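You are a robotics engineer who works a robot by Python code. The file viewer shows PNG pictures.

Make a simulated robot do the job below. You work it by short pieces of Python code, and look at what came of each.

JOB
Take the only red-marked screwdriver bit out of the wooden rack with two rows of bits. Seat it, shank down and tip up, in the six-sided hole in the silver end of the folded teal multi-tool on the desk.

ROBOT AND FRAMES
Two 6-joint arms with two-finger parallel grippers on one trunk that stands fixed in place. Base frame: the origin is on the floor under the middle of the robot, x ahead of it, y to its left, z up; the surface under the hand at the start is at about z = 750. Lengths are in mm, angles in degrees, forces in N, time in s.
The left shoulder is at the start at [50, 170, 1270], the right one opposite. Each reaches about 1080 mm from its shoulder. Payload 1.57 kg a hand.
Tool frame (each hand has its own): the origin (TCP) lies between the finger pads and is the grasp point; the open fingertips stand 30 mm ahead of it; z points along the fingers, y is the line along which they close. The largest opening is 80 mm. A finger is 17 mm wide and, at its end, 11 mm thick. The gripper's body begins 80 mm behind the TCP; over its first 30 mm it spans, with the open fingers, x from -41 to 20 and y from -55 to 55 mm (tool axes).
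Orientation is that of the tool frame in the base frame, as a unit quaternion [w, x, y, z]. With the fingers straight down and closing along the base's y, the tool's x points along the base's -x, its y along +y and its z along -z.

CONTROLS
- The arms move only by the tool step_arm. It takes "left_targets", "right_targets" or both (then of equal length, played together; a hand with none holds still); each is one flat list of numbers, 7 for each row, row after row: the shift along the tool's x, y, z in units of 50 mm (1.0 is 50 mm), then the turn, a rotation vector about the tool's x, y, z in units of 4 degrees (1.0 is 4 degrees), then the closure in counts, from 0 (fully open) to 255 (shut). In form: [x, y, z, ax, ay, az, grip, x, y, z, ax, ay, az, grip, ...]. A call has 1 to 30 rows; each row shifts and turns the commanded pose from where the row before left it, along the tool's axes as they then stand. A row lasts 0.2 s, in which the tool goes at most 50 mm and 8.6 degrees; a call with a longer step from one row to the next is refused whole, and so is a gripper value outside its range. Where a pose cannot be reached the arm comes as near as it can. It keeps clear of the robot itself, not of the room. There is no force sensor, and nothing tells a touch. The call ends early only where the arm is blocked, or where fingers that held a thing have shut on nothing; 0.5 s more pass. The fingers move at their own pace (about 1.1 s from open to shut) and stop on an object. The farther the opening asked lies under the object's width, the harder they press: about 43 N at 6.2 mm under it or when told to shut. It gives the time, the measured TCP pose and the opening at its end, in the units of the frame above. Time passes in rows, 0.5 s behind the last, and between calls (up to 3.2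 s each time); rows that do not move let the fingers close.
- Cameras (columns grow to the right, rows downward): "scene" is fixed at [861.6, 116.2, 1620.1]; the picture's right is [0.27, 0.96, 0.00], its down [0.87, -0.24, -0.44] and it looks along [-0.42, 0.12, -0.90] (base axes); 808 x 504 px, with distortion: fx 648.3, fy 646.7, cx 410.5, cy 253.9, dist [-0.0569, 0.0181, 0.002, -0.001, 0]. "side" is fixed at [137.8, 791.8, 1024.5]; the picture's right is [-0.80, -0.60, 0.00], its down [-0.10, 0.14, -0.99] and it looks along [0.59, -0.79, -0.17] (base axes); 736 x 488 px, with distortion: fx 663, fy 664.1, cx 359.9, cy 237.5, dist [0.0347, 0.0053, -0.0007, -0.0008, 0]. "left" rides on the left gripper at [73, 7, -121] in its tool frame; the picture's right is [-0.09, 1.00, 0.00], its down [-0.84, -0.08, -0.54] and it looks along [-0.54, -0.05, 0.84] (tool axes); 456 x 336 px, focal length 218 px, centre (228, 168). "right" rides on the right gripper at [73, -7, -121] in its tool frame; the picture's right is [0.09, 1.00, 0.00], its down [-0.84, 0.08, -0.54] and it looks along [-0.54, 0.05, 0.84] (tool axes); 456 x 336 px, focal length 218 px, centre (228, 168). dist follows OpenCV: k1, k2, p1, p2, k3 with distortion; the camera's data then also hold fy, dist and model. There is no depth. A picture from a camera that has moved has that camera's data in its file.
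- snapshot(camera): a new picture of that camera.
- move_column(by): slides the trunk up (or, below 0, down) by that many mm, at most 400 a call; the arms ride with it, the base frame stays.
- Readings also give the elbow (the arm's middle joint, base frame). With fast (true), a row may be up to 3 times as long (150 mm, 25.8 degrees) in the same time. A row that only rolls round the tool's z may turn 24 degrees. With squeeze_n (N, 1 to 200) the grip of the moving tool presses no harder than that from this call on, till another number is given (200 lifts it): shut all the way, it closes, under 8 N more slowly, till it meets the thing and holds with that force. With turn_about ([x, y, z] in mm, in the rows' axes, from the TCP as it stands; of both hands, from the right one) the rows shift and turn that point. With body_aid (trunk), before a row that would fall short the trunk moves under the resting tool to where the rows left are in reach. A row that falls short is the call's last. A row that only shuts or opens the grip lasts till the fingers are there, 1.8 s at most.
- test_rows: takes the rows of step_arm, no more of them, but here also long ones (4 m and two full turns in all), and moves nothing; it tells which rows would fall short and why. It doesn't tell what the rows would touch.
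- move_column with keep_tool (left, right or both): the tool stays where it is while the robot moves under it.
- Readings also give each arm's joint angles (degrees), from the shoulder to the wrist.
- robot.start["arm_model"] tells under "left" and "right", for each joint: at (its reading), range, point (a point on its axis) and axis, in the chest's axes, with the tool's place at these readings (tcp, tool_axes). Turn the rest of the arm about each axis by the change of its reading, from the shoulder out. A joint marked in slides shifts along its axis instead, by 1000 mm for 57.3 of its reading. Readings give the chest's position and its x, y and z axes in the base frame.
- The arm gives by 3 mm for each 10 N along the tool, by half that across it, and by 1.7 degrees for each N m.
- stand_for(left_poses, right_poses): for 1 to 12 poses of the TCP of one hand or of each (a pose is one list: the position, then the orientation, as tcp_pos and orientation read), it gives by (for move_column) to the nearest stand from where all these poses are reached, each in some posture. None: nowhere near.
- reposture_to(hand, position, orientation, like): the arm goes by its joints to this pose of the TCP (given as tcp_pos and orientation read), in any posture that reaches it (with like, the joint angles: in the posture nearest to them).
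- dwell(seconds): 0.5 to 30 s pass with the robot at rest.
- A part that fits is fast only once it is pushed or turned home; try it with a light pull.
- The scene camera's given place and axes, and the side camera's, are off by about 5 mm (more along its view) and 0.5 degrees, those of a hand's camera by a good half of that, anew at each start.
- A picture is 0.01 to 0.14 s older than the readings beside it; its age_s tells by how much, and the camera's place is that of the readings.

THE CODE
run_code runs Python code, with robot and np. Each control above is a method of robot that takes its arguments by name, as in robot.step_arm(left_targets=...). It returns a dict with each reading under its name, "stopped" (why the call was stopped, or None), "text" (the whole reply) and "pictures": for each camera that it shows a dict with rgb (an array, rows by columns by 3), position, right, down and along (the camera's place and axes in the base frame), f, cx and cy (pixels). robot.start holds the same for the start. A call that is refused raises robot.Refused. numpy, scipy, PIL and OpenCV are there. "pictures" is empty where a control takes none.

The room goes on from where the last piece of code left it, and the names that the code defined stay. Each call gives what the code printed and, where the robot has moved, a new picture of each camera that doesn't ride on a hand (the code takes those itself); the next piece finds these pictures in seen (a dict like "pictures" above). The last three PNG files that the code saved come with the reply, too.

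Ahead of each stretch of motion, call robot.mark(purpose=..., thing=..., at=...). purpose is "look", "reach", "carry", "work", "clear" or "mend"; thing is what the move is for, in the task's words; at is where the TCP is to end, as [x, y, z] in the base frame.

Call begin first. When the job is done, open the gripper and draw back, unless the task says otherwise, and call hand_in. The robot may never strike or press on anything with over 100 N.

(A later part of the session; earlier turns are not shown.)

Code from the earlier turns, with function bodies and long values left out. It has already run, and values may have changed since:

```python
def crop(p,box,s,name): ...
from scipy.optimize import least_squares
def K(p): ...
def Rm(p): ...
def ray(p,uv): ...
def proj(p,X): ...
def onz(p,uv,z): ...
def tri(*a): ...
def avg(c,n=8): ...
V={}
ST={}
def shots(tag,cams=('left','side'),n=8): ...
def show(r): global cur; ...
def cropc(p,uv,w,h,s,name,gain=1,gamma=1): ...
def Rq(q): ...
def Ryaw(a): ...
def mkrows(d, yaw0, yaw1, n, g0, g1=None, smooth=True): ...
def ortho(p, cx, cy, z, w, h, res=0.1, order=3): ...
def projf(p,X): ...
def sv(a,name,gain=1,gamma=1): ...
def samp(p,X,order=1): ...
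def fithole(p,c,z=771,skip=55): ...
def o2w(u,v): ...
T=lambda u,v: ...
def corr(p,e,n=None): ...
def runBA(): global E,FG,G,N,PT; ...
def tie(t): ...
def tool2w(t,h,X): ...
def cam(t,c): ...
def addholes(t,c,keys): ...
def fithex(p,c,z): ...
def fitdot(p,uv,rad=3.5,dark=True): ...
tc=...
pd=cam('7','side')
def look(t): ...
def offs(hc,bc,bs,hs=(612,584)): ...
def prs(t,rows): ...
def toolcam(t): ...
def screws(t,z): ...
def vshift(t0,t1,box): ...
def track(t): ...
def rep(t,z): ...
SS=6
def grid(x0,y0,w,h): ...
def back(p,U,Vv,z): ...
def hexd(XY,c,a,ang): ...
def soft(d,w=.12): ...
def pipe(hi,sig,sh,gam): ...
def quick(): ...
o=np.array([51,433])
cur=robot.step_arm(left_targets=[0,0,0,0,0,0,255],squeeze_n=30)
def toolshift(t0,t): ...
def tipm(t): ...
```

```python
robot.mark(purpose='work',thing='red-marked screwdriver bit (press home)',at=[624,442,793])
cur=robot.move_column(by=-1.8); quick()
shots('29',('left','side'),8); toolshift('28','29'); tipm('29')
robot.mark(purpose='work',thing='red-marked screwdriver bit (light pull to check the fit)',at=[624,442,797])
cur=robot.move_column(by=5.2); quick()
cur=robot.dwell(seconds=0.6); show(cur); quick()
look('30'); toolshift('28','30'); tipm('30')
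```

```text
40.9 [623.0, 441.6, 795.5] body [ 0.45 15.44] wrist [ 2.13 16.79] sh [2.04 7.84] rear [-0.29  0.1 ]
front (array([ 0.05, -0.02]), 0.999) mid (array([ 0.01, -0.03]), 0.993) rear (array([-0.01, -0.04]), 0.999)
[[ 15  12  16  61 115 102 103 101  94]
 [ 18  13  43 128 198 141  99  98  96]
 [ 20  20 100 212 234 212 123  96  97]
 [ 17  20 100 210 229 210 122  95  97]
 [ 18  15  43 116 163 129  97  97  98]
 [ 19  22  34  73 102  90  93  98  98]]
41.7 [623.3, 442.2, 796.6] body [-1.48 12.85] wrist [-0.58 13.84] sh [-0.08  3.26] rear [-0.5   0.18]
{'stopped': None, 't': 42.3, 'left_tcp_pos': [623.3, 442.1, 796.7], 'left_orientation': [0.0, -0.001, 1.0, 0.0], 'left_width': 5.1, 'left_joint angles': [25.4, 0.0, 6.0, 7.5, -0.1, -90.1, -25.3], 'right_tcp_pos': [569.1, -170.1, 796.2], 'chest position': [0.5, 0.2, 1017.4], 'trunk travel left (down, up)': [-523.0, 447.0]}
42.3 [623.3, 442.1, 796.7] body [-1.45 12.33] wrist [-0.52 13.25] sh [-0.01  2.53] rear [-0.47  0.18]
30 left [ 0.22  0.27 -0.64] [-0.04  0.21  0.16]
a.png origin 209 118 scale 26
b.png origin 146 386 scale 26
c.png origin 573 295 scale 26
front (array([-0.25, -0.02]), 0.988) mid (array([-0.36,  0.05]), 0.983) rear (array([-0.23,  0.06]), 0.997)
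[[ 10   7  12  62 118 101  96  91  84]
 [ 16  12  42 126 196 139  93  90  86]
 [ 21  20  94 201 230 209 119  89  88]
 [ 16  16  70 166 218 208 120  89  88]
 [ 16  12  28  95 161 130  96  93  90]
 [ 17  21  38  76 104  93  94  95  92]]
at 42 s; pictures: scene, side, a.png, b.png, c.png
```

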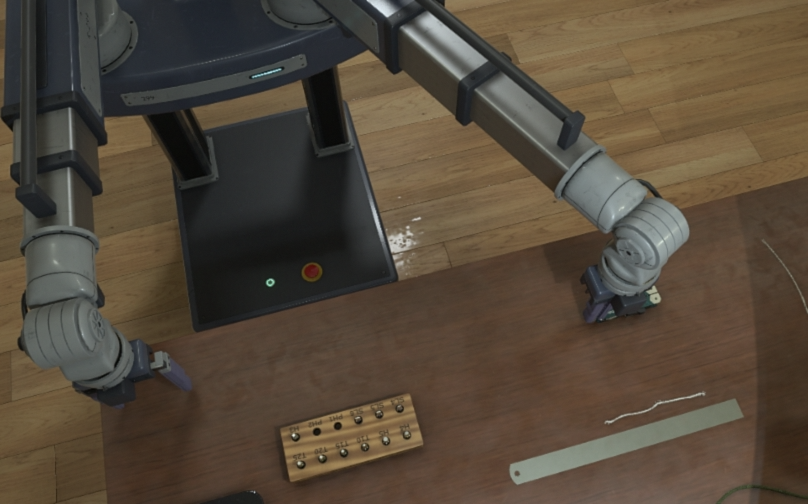

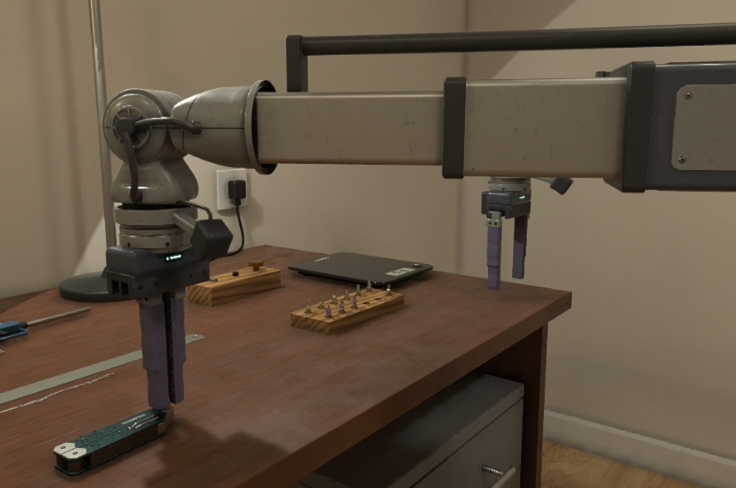

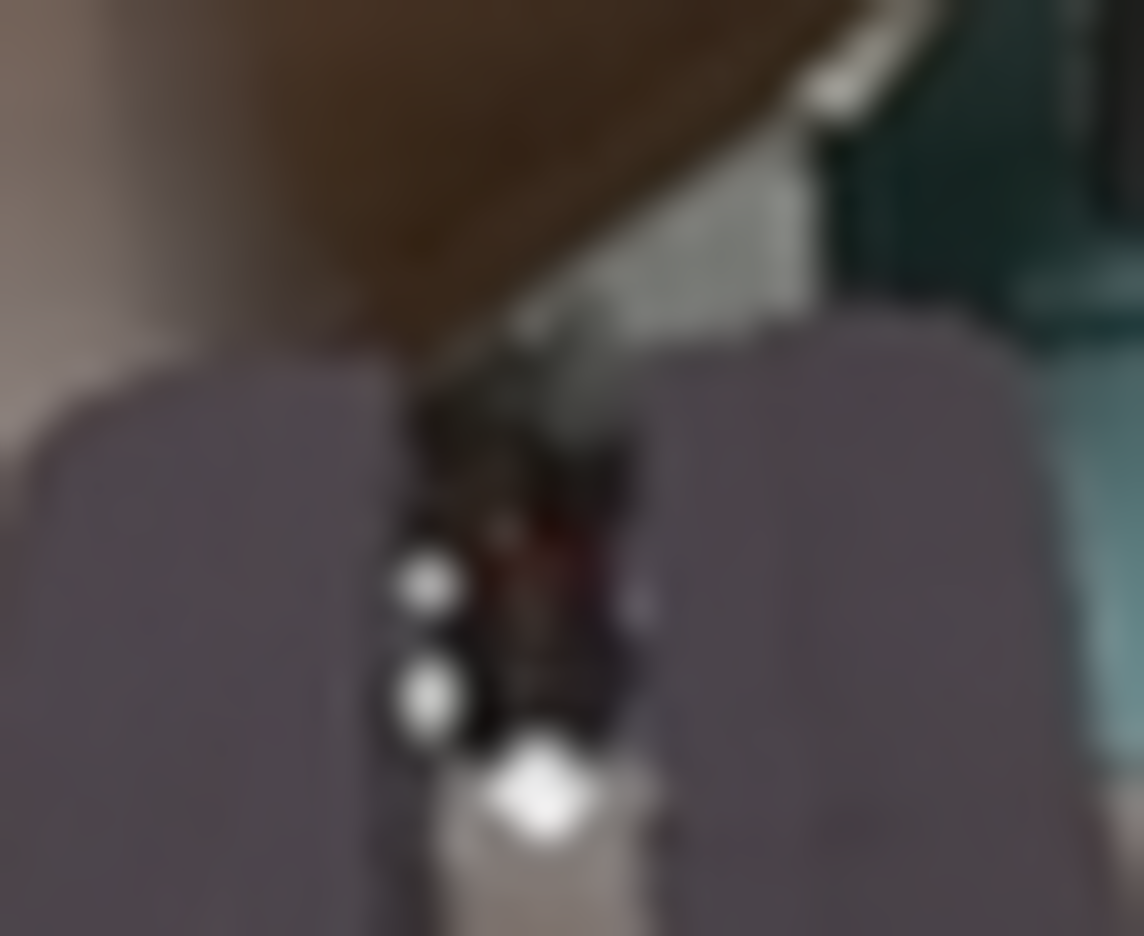

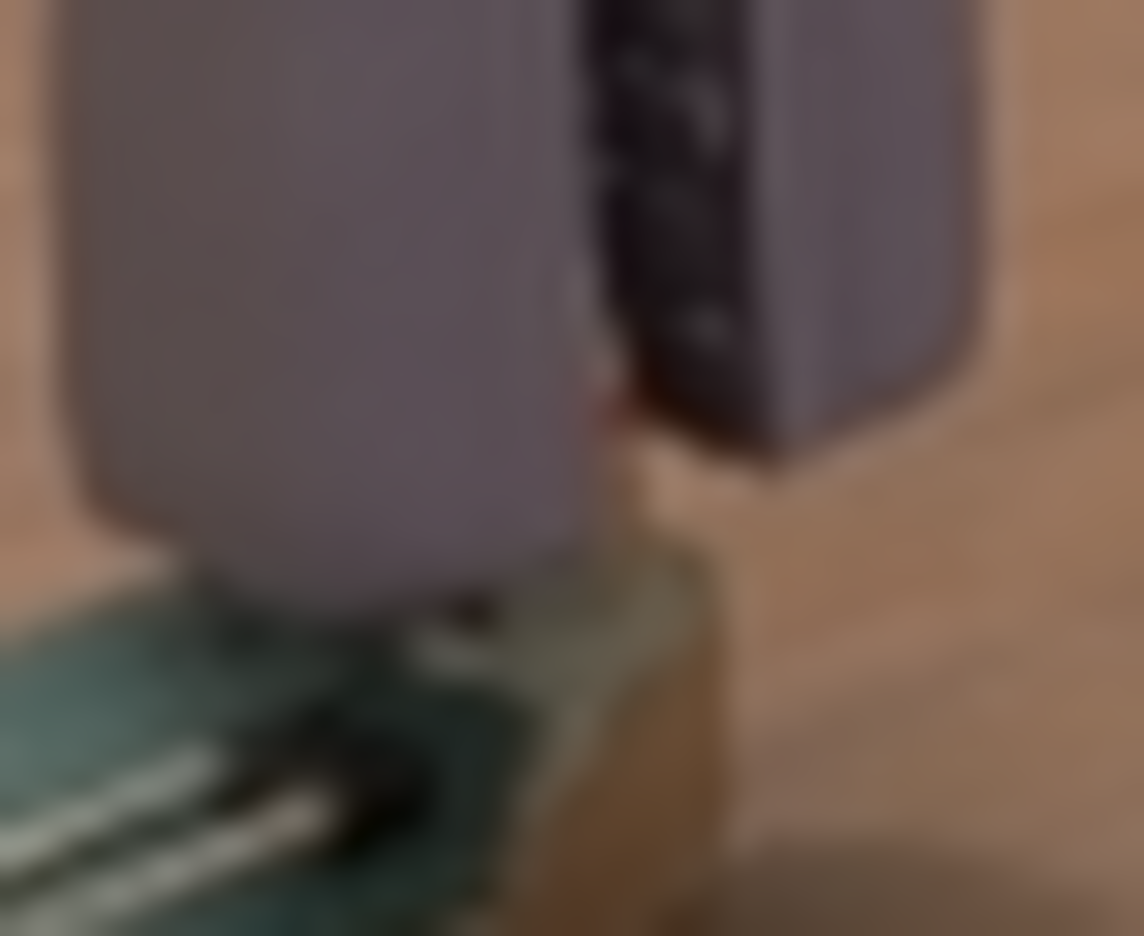

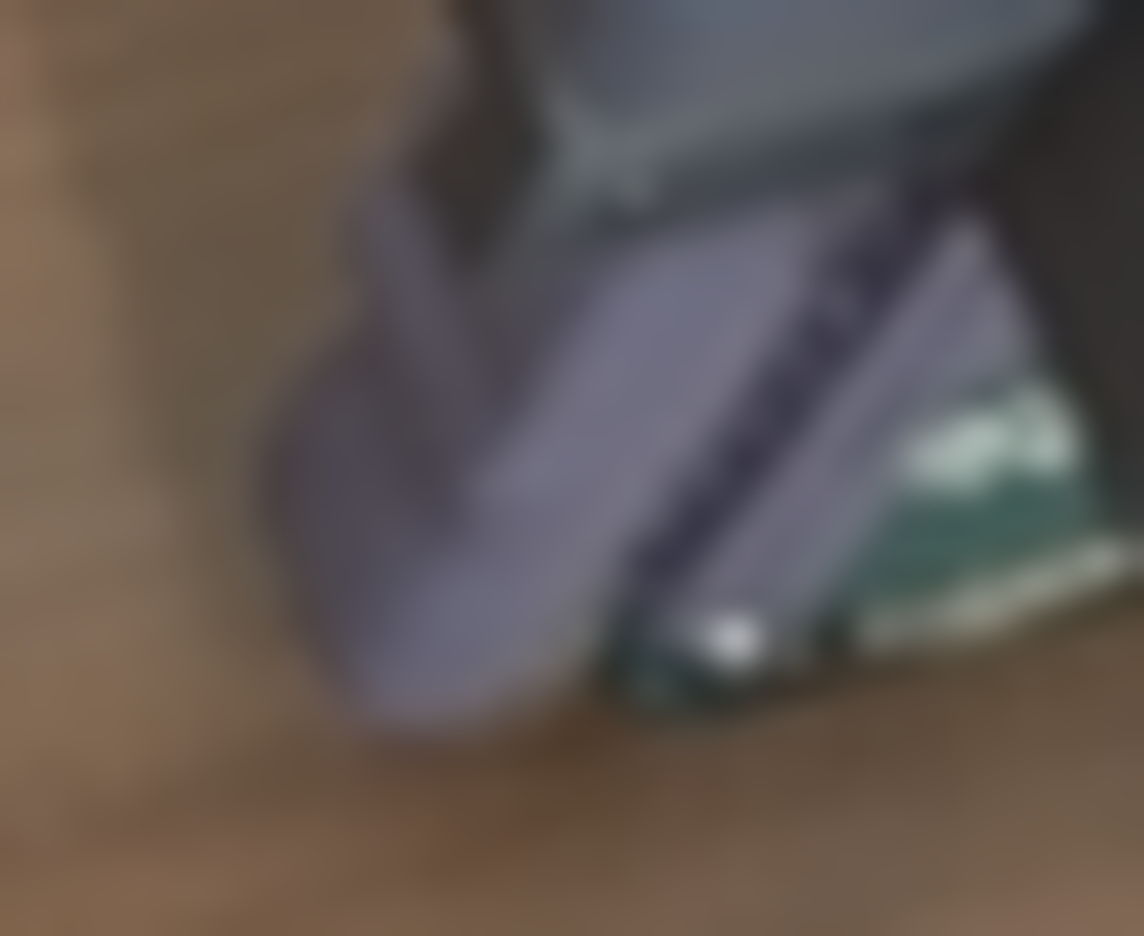

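```python
robot.mark(purpose='mend',thing='red-marked screwdriver bit (lift clear to press it home again)',at=[623,442,817])
cur=robot.move_column(by=21)
cur=robot.dwell(seconds=1.0); show(cur)
shots('31',('left','side','scene'),12); tie('31')
cropc(V['31']['left'],(231,136),44,36,26,'a.png',1.0,.7)
cropc(V['31']['side'],(168,396),44,44,24,'b.png',1.5,.8)
toolshift('28','31'); tipm('31')
print('body',vshift('12','31',(120,240,200,285)),'wrist',vshift('12','31',(100,70,200,150)))
print(V['31']['left']['fl'][118:136,222:238].mean(2).round().astype(int))
print(V['31']['side']['fl'][384:413,160:175,0].round().astype(int))
```

```text
{'stopped': None, 't': 44.3, 'left_tcp_pos': [623.8, 442.1, 818.9], 'left_orientation': [0.0, -0.001, 1.0, 0.0], 'left_width': 5.1, 'left_joint angles': [25.3, 0.0, 6.0, 7.5, -0.1, -90.1, -25.2], 'right_tcp_pos': [569.3, -170.0, 817.4], 'chest position': [0.7, 1.0, 1038.3], 'trunk travel left (down, up)': [-544.0, 426.0]}
31 left [0.33 0.68 1.11] [-0.01  0.16  0.1 ]
a.png origin 209 118 scale 26
b.png origin 146 374 scale 24
front (array([ 0.14, -0.27]), 0.979) mid (array([ 0.06, -0.27]), 0.951) rear (array([ 0.29, -0.25]), 0.993)
[[ 13  11  13  58 111  91  91  94  94]
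 [ 18  14  43 128 197 137  90  94  99]
 [ 25  26  92 197 231 210 118  94 101]
 [ 19  24  47 129 215 210 121  96 103]
 [ 17  17  18  81 160 129  96 100 104]
 [ 18  22  39  76 102  90  93 100 102]]
body (array([ -2.61, -11.75]), 0.926) wrist (array([ -2.21, -13.65]), 0.973)
[[ 57  51  43  34  26  24  38  74 120 139 143 145 148 153 162 170]
 [ 57  46  34  26  31  64 107 140 155 150 145 146 152 159 162 169]
 [ 54  34  26  45 100 148 178 174 162 154 151 153 159 156 108  91]
 [ 40  38  79 127 195 208 198 177 165 160 157 161 168 128  60  64]
 [ 42  99 176 212 224 214 198 181 172 165 163 178 186  98  44  85]
 [100 179 220 229 228 214 188 183 180 177 173 194 188  83  40  89]
 [175 220 229 229 210 156  98  98 128 166 181 208 187  95  46  72]
 [213 229 228 207 125  62  22  21  47  90 158 219 217 159  68  41]
 [220 230 218 127  39  10   9   7   4  53 148 221 229 203  93  56]
 [222 230 218  98  10  18  17  14  11  41 133 220 231 217 109  85]
 [222 230 218  99  12  23  23  21  15  18 107 218 231 219 111  81]
 [218 231 218 113  28  17  25  21  22  57 128 219 230 213 110  76]
 [212 230 223 170 105  43  31  26  47 132 210 228 212 166  85  50]
 [174 217 229 220 184  86  36  28  47 129 208 207 125  73  47  40]
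 [ 93 165 222 204 120  50  38  30  28  58 112 150  75  35  43  45]
 [ 43 108 192 123  48  36  41  30  24  21  35  70  48  42  45  45]
 [ 42  58 105  56  34  40  41  28  25  23  25  44  44  44  45  45]
 [ 46  44  55  40  38  40  40  26  23  23  26  45  46  45  45  45]]
[[ 53  54  53  52  52  55  53  55  65  83 107 110 110 111 111]
 [ 51  52  50  49  48  50  50  53  64  81 107 109 109 109 108]
 [ 59  56  47  49  50  50  50  53  64  81 107 108 108 108 107]
 [101  82  48  50  53  51  52  54  66  81 108 109 108 109 109]
 [110  88  52  52  56  53  53  55  65  76 108 110 109 108 108]
 [111  89  49  52  60  55  55  57  66  76 108 109 108 108 107]
 [111  92  56  55  68  60  58  60  68  76 108 109 108 109 110]
 [111  96  69  64  76  62  60  62  67  76 107 109 109 110 112]
 [110  98  74  68  76  63  62  64  68  76 105 111 111 110 110]
 [111  99  78  72  80  63  62  64  67  76 105 110 110 109 109]
 [110 100  80  74  81  64  62  64  67  75 102 108 108 107 108]
 [107 100  82  74  77  63  61  64  65  77 101 107 107 106 106]
 [106 103  86  76  69  62  63  67  72  92 105 107 107 108 108]
 [109 110 108  98  81  72  80  88  96 105 109 109 110 109 109]
 [110 109 108 106 105 105 106 107 109 111 111 111 110 108 107]
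 [109 108 108 108 108 110 110 112 112 110 110 109 109 108 108]
 [109 109 109 110 110 111 111 111 109 108 108 108 108 110 112]
 [110 110 111 111 112 110 110 108 106 106 107 109 112 114 116]
 [112 113 112 111 109 107 106 106 109 111 112 114 114 114 112]
 [113 112 109 106 104 104 107 110 112 112 112 111 111 112 112]
 [108 106 104 103 105 107 109 109 108 107 106 107 108 108 108]
 [103 103 104 106 109 111 116 124 126 126 117 111 106 102 101]
 [103 104 110 124 133 141 145 159 162 169 149 145 137 112  97]
 [103 118 143 150 137 124 103  84  81 114 129 146 145 133 101]
 [ 96 130 142 107  58  43  33  23  34  68  90 125 137 127  99]
 [ 61  89 119  80  43  29  30  42  59  85 110 133 127  97  86]
 [ 49  78 135 132 102  82  80  89  98 108 122 124  96  69  80]
 [ 43  54 103 157 123 107 105 102 102 106 107  92  67  62  79]
 [ 43  43  51  74  59  59  78  92 101 102  88  67  61  65  79]]
at 44 s; pictures: scene, side, a.png, b.png
```

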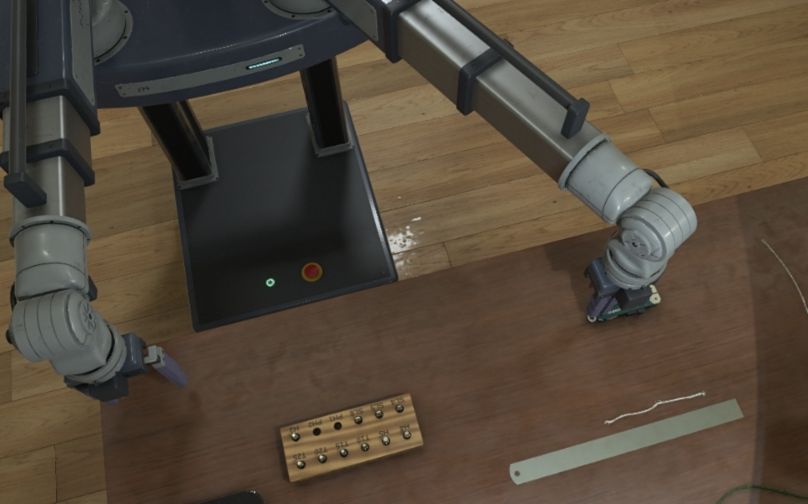

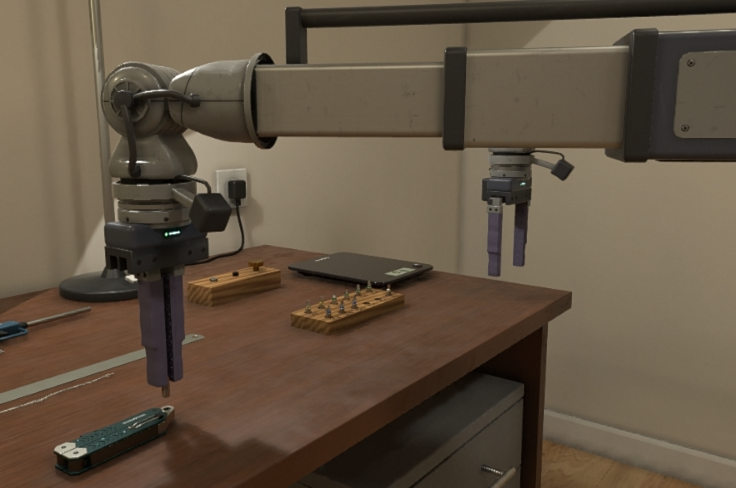

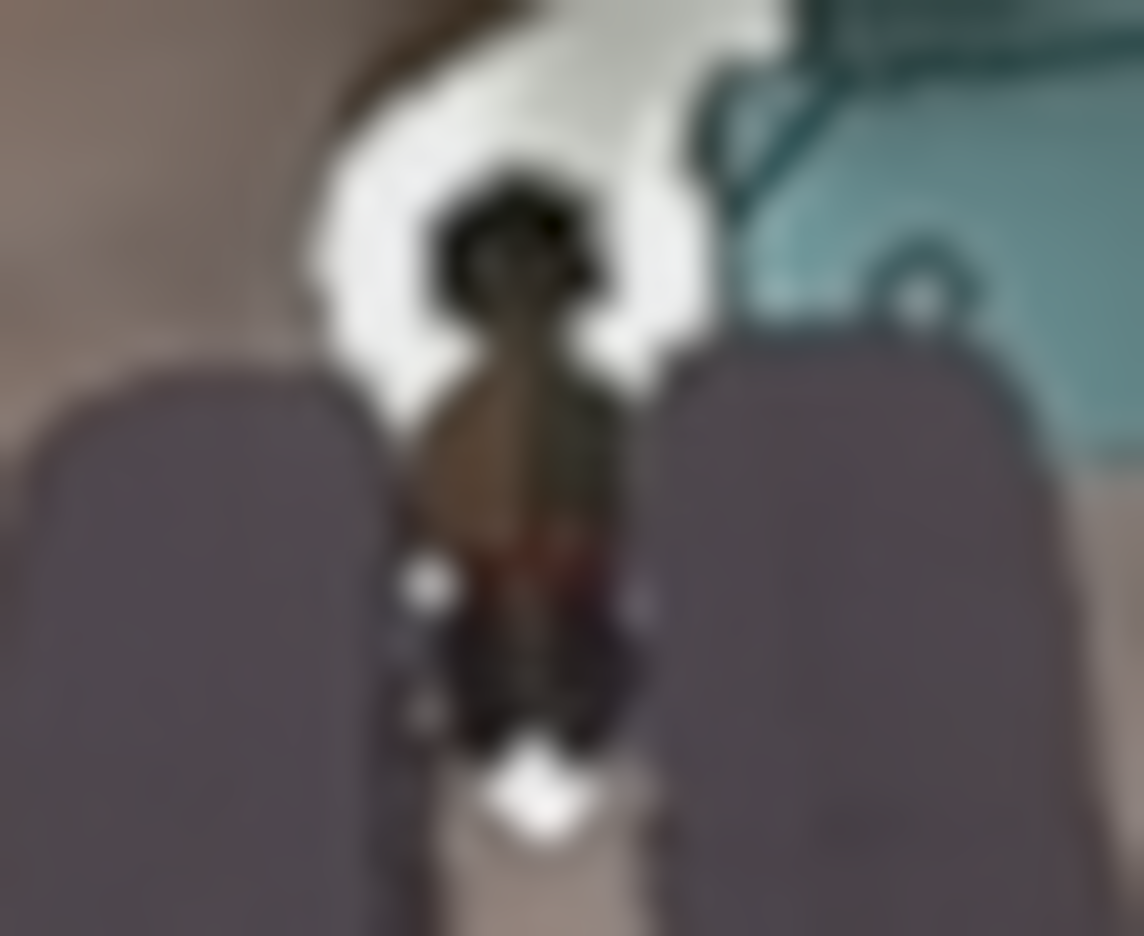

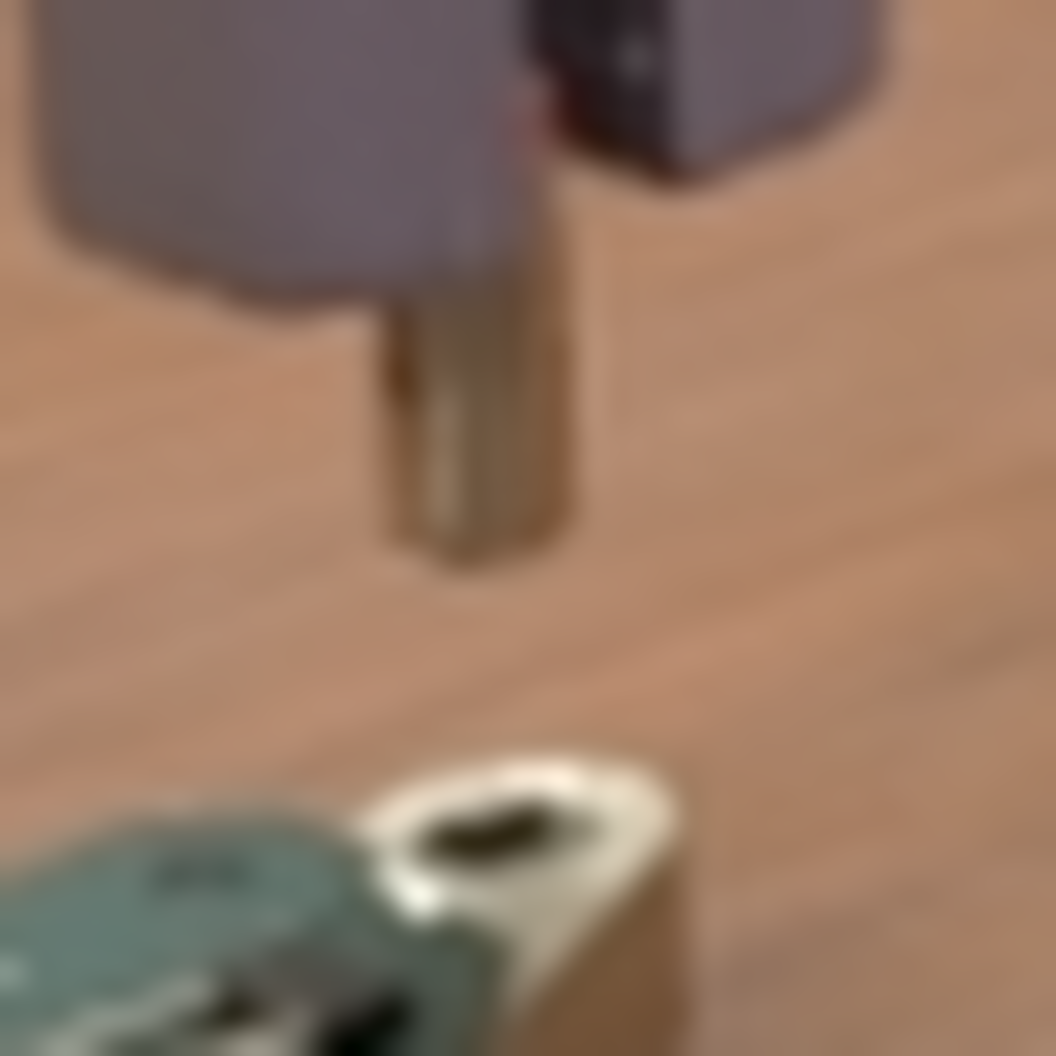

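```python
def fitboth(t,zb,zh,init,box=(222,119,15,17),fixbit=None,R=5.0):
    x0,y0,w_,h_=box; U,Vv=grid(x0,y0,w_,h_); g=V[t]['left']['fl'].mean(2)[y0:y0+h_,x0:x0+w_]
    H=back(tc,U,Vv,zh); Bs=[back(tc,U,Vv,zb-k) for k in (0,3,6,9)]
    uc,vc=U[SS//2::SS,SS//2::SS],Vv[SS//2::SS,SS//2::SS]
    m=(np.linalg.norm(H[SS//2::SS,SS//2::SS]-init[:2],axis=-1)<R)&~((vc>130.6)&((uc>233)|(uc<224)))
    def mod(q):
        sh=soft(hexd(H,q[:2],3.23,0)); sb=soft(np.min([hexd(B,q[2:4],3.175,0) for B in Bs],0))
        bg=q[4]+q[5]*(U-229)+q[6]*(Vv-128)+q[9]*(U-229)**2
        return pipe((bg*(1-sh)+q[7]*sh)*(1-sb)+q[8]*sb,.17,.43,2.2)
    s=least_squares(lambda q:np.r_[(mod(q)-g)[m],[] if fixbit is None else 1000*(q[2:4]-fixbit)],[*init,np.percentile(g[m],80),0,0,15,35,0],loss='soft_l1',f_scale=5,x_scale=[.1]*4+[5,1,1,5,5,.3])
    print(t,'hole',s.x[:2],'bit',s.x[2:4],s.x[4:],np.median(abs(s.fun))); return s.x
# side view: bit end and finger corner
for z in (44,44.7,45.4):
    X=np.array([623.5,442,818.]); R_=ST['31']['left_R']
    print(z,(projf(pd,X+R_.apply([-.5,0,z]))[0]-projf(pd,X+R_.apply([8.15,-3.5,30]))[0])*24,'seen',(478-682,537-192))
X=np.array([623.,438,807.]); print('old',(projf(pd,X+R_.apply([0,0,41.3]))[0]-projf(pd,X+R_.apply([8.15,-3.6,30]))[0])*26,'seen',(664-878,432-157))
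print('gap',(835-537)/24/1.033)
q31=fitboth('31',44.7,56.8,np.array([-.5,0,-.5,0]))
print('tip',onz(tc,(229.8,148.75),19.7))
for z in (53.1,): screws('31',z)
```

```text
44 [-203.18  327.  ] seen (-204, 345)
44.7 [-202.29  344.41] seen (-204, 345)
45.4 [-201.41  361.82] seen (-204, 345)
old [-216.32  281.97] seen (-214, 275)
gap 12.02000645369474
31 hole [-0.31 -0.28] bit [-0.89 -0.  ] [195.26  -0.61   1.84  19.5   34.61   1.17] 5.718184671166043
tip [-0.54  0.09 19.7 ]
31 sA [353.81  98.99] [16.38 97.71 53.1 ]
31 sB [350.05 119.35] [-0.06 98.33 53.1 ]
at 44 s; pictures: none, as the robot has not moved
```

```python
robot.mark(purpose='work',thing='red-marked screwdriver bit into the six-sided hole',at=[623,442,796])
cur=robot.step_arm(left_targets=mkrows([-0.25,-0.3,0],0,1.3,2,255))
cur=robot.move_column(by=-10)
cur=robot.dwell(seconds=1.0); show(cur)
def rep2(t,z):
    look(t); screws(t,z); toolshift('31',t)
    print('body',vshift('12',t,(120,240,200,285)),'wrist',vshift('12',t,(100,70,200,150)),'sh',vshift('23',t,(610,70,700,180)))
    print(V[t]['left']['fl'][126:136,222:237].mean(2).round().astype(int))
    print(V[t]['side']['fl'][400:412,160:175,0].round().astype(int))
rep2('32',43.1)
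```

```text
{'stopped': None, 't': 47.0, 'left_tcp_pos': [623.7, 441.6, 807.8], 'left_orientation': [-0.001, -0.009, 1.0, -0.001], 'left_width': 5.1, 'left_joint angles': [25.3, 0.0, 6.0, 7.5, -0.1, -90.1, -24.2], 'right_tcp_pos': [570.2, -169.4, 808.0], 'chest position': [1.3, -0.1, 1027.6], 'trunk travel left (down, up)': [-534.0, 436.0]}
32 left [1.14 0.37 0.08] [0.07 0.22 1.16]
a.png origin 209 118 scale 26
b.png origin 146 386 scale 26
c.png origin 573 295 scale 26
32 sA [360.35 105.46] [14.35 98.1  43.1 ]
32 sB [355.59 126.47] [-2.14 98.35 43.1 ]
front (array([-0.01,  0.02]), 1.0) mid (array([ 0.01, -0.01]), 1.0) rear (array([0., 0.]), 1.0)
body (array([-1.28, -0.59]), 0.987) wrist (array([-1.19, -1.05]), 0.992) sh (array([  1.3 , -14.39]), 0.99)
[[ 42  24  30  55  86  84  81  84  88  88  91  93  95  95  61]
 [ 32  37  71  94 108 103  85  85  91  91  95 103 104  91  45]
 [ 43  84 119 114 114 103  81  80  94  98 102 109 105  70  30]
 [ 84 140 149 125 122  74  37  39  59  88 105 114 111  84  39]
 [133 180 171 132  90  39  34  46  37  44  68 103 109  98  57]
 [140 159 157  85  37  32  43  57  55  52  46  56  58  55  44]
 [ 69  95 153  73  26  32  39  57  58  58  53  40  38  41  43]
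 [ 33  88 179  88  26  31  37  57  57  57  56  42  39  42  43]
 [ 37  95 189  93  26  31  37  58  58  56  60  79  49  41  44]
 [ 40  78 151  75  27  30  36  58  58  54  81 140  75  40  43]]
[[108 106  85  58  53  53  54  55  56  67  81 103 107 109 111]
 [108 108  91  63  55  54  55  56  57  64  80 104 111 113 113]
 [111 110  98  66  57  53  55  56  57  61  79 104 113 112 109]
 [112 110  96  65  56  53  55  56  57  59  76 101 109 110 109]
 [107 103  93  62  53  52  55  56  58  60  74  98 107 107 105]
 [101 101  94  61  50  49  54  54  55  58  73  95 102 101 101]
 [102 102  98  67  47  47  53  54  53  58  84 100 101  96  96]
 [101 107 118 103  57  44  50  48  42  46  77  97  99  96  95]
 [ 87 108 122  89  34  16  19  17  14  21  51  84  94  95  95]
 [ 52  75 103  68  37  24  24  30  33  45  73  93  92  83  87]
 [ 42  70 122 114  84  67  66  70  72  78  87  89  77  69  82]
 [ 37  49  93 142 106  89  88  84  81  82  78  70  64  66  81]]
at 47 s; pictures: scene, side, a.png, b.png, c.png
```

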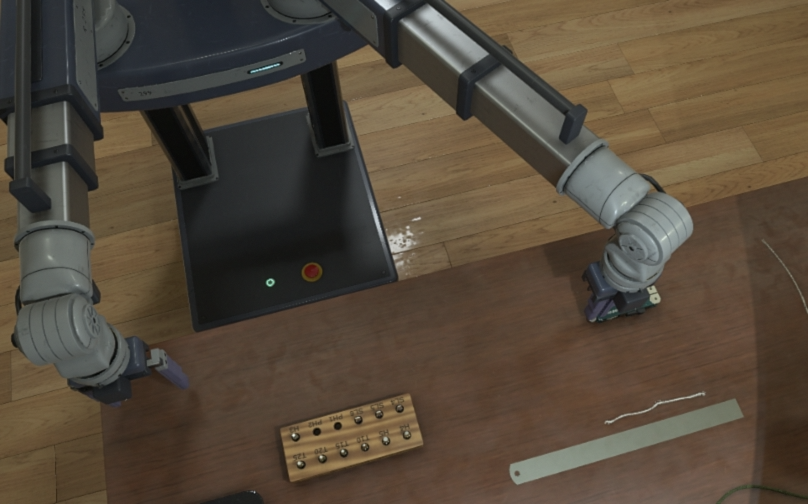

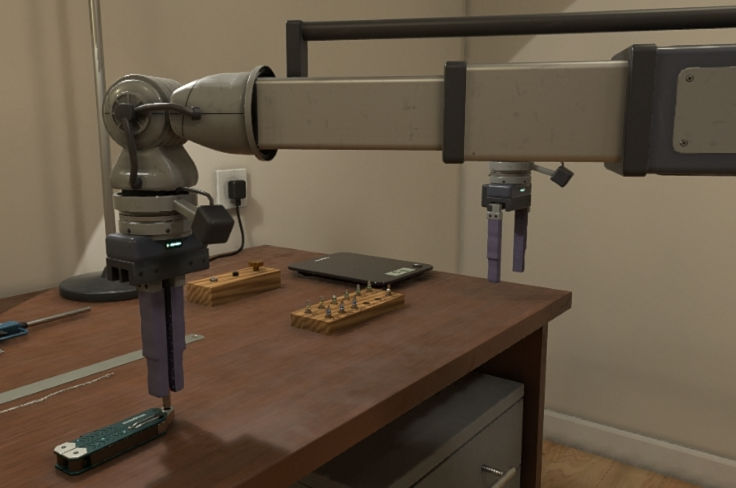

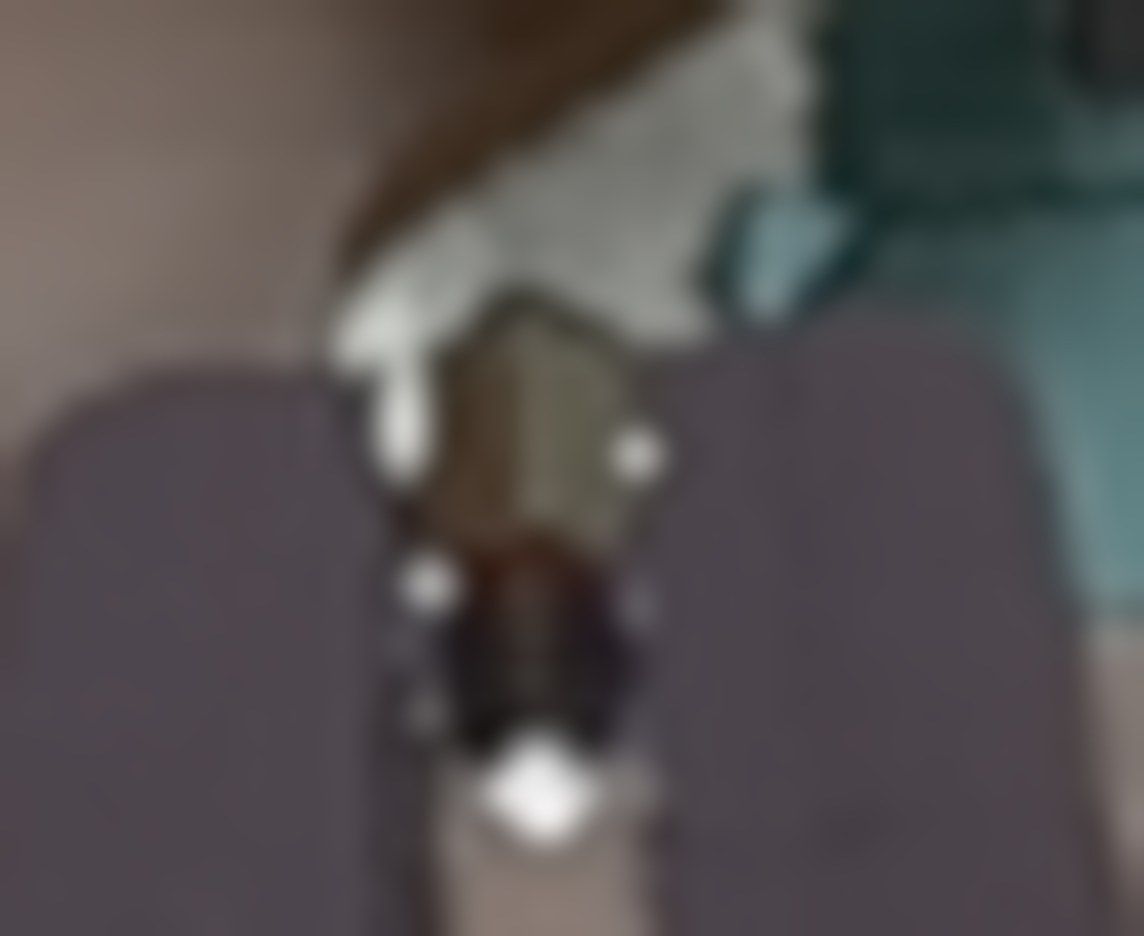

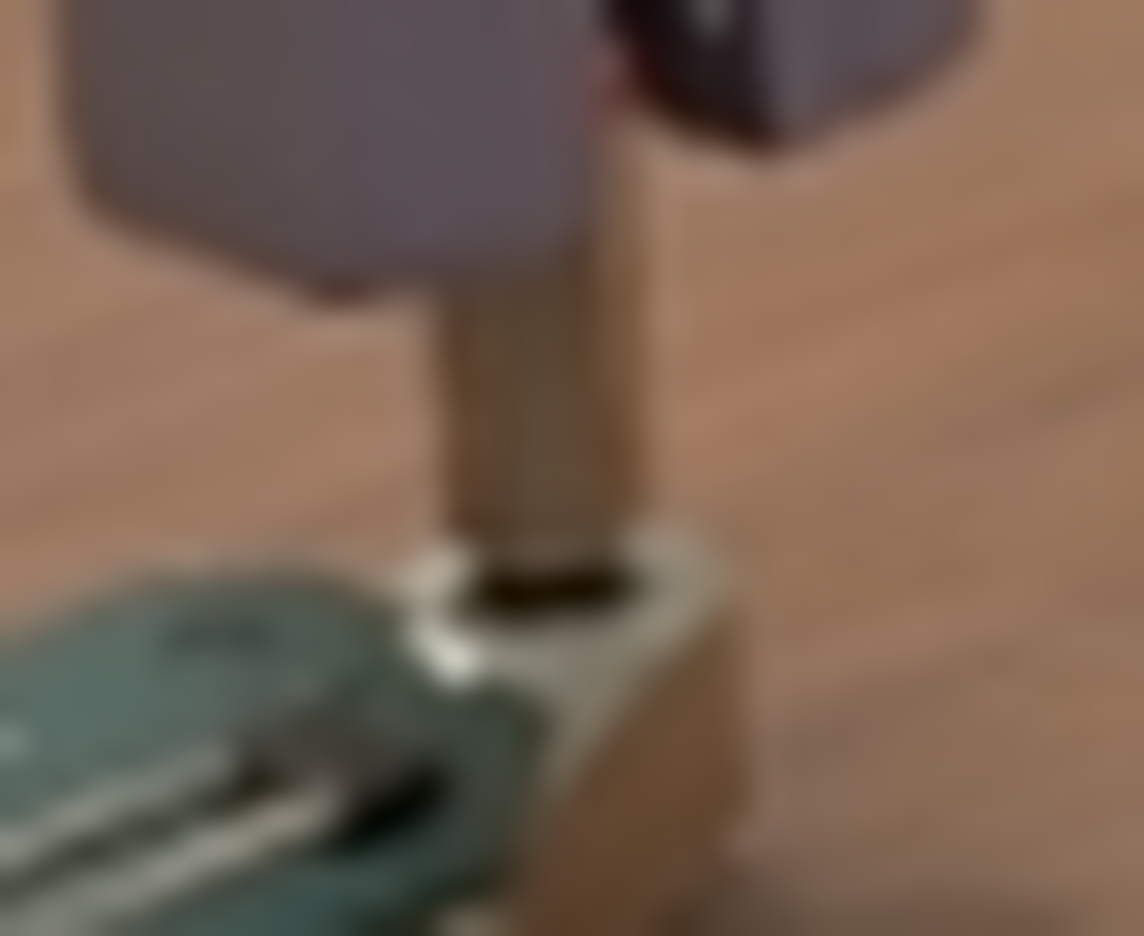

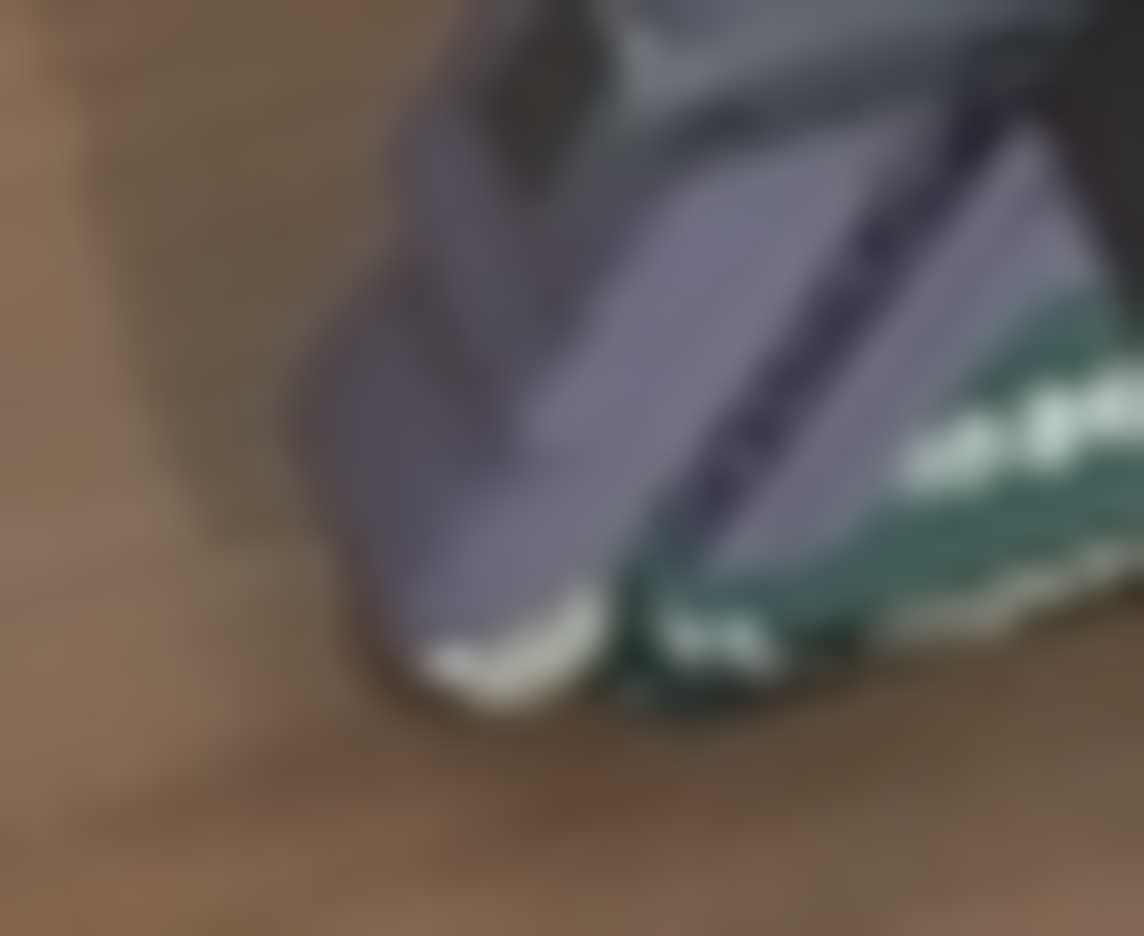

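```python
robot.mark(purpose='work',thing='red-marked screwdriver bit into the six-sided hole',at=[623,442,796])
cmd=0
def quick():
    shots('q',('side',),3)
    f_=vshift('32','q',(120,240,200,285))[0]; t_=vshift('32','q',(52,436,95,462))[0]; s_=vshift('32','q',(610,60,700,170))[0]
    fr=vshift('32','q',(125,422,166,442))[0]
    lean=s_[0]+0.073*s_[1]
    print(cur['t'],'cmd',round(cmd,1),'down',round(float(f_[1]/1.13),2),'body',f_,'sh',s_,'lean',round(float(lean),2),'rear',t_,'front',fr,cur['left_width']); return f_[1]/1.13,t_,lean
for dz in (-1.5,-1.4,-1.2):
    cur=robot.move_column(by=dz); cmd-=dz; dn,t_,lean=quick()
    if t_[1]<-0.25 or lean>0.9: break
cur=robot.dwell(seconds=0.5); quick()
rep2('33',43.1-dn)
```

```text
47.5 cmd 1.5 down 0.63 body [-0.03  0.71] sh [0.12 0.84] lean 0.18 rear [-0. -0.] front [-0.01  0.  ] 5.1
48.2 cmd 2.9 down 2.27 body [0.91 2.57] sh [0.98 3.82] lean 1.26 rear [ 0.11 -0.62] front [-0.02 -0.13] 5.6
48.7 cmd 2.9 down 2.35 body [1.19 2.66] sh [1.18 4.17] lean 1.48 rear [ 0.2  -1.39] front [ 0.2  -0.43] 5.6
33 left [ 1.48  0.91 -0.42] [0.08 0.14 1.04]
a.png origin 209 118 scale 26
b.png origin 146 386 scale 26
c.png origin 573 295 scale 26
33 sA [362.83 107.55] [13.43 98.95 40.83]
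33 sB [357.91 128.78] [-3.19 99.24 40.83]
front (array([ 0.2 , -0.42]), 0.972) mid (array([ 0.36, -0.78]), 0.955) rear (array([ 0.18, -1.39]), 0.992)
body (array([-0.17,  2.12]), 0.964) wrist (array([0.17, 2.05]), 0.992) sh (array([  2.43, -10.3 ]), 0.993)
[[ 62  46  32  31  30  32  45  77  98  99  89  80  78  71  66]
 [ 57  39  34  35  44  63  76 100 104 102  92  86  85  82  69]
 [ 46  33  43  62  82 101 102 105 105 104  96  93  94  91  63]
 [ 38  44  89 116 110 110 104 102 105 108 105 103 103  93  45]
 [ 50  87 140 153 136 112  73  62  80  99 109 107  96  73  35]
 [ 63 111 151 144 101  59  35  44  51  60  73  69  55  45  41]
 [ 42  79 138  96  47  27  30  49  48  49  51  44  40  42  44]
 [ 37  72 140  71  24  28  33  51  51  52  52  43  42  43  44]
 [ 40  72 139  71  27  30  33  52  52  52  52  40  42  43  44]
 [ 42  57 103  62  31  29  33  52  52  52  51  39  42  43  44]]
[[ 78  83  86  61  41  45  43  45  47  50  69  86 105 106 108]
 [105 105 102  69  43  48  44  46  48  51  69  87 107 110 111]
 [109 109 105  71  45  47  45  45  46  50  68  89 109 110 108]
 [110 108 104  75  50  47  44  45  46  50  66  85 103 107 107]
 [105 102 100  80  53  47  43  46  46  49  64  84 102 105 104]
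 [100 100 101  84  52  44  43  47  48  50  60  80  98 100  99]
 [101 102 103  89  50  42  43  48  47  49  58  74  90  93  97]
 [101 105 113 102  51  38  42  45  45  46  55  70  83  92 110]
 [ 84 104 122 100  47  34  38  42  43  44  56  75  85  90 102]
 [ 50  70 105  87  54  41  40  44  52  58  72  89  90  82  87]
 [ 42  65 114 108  95  80  75  77  84  88  92  92  80  67  76]
 [ 38  51  81  77 106 103 101 100 101  99  96  83  66  62  76]]
at 49 s; pictures: scene, side, a.png, b.png, c.png
```

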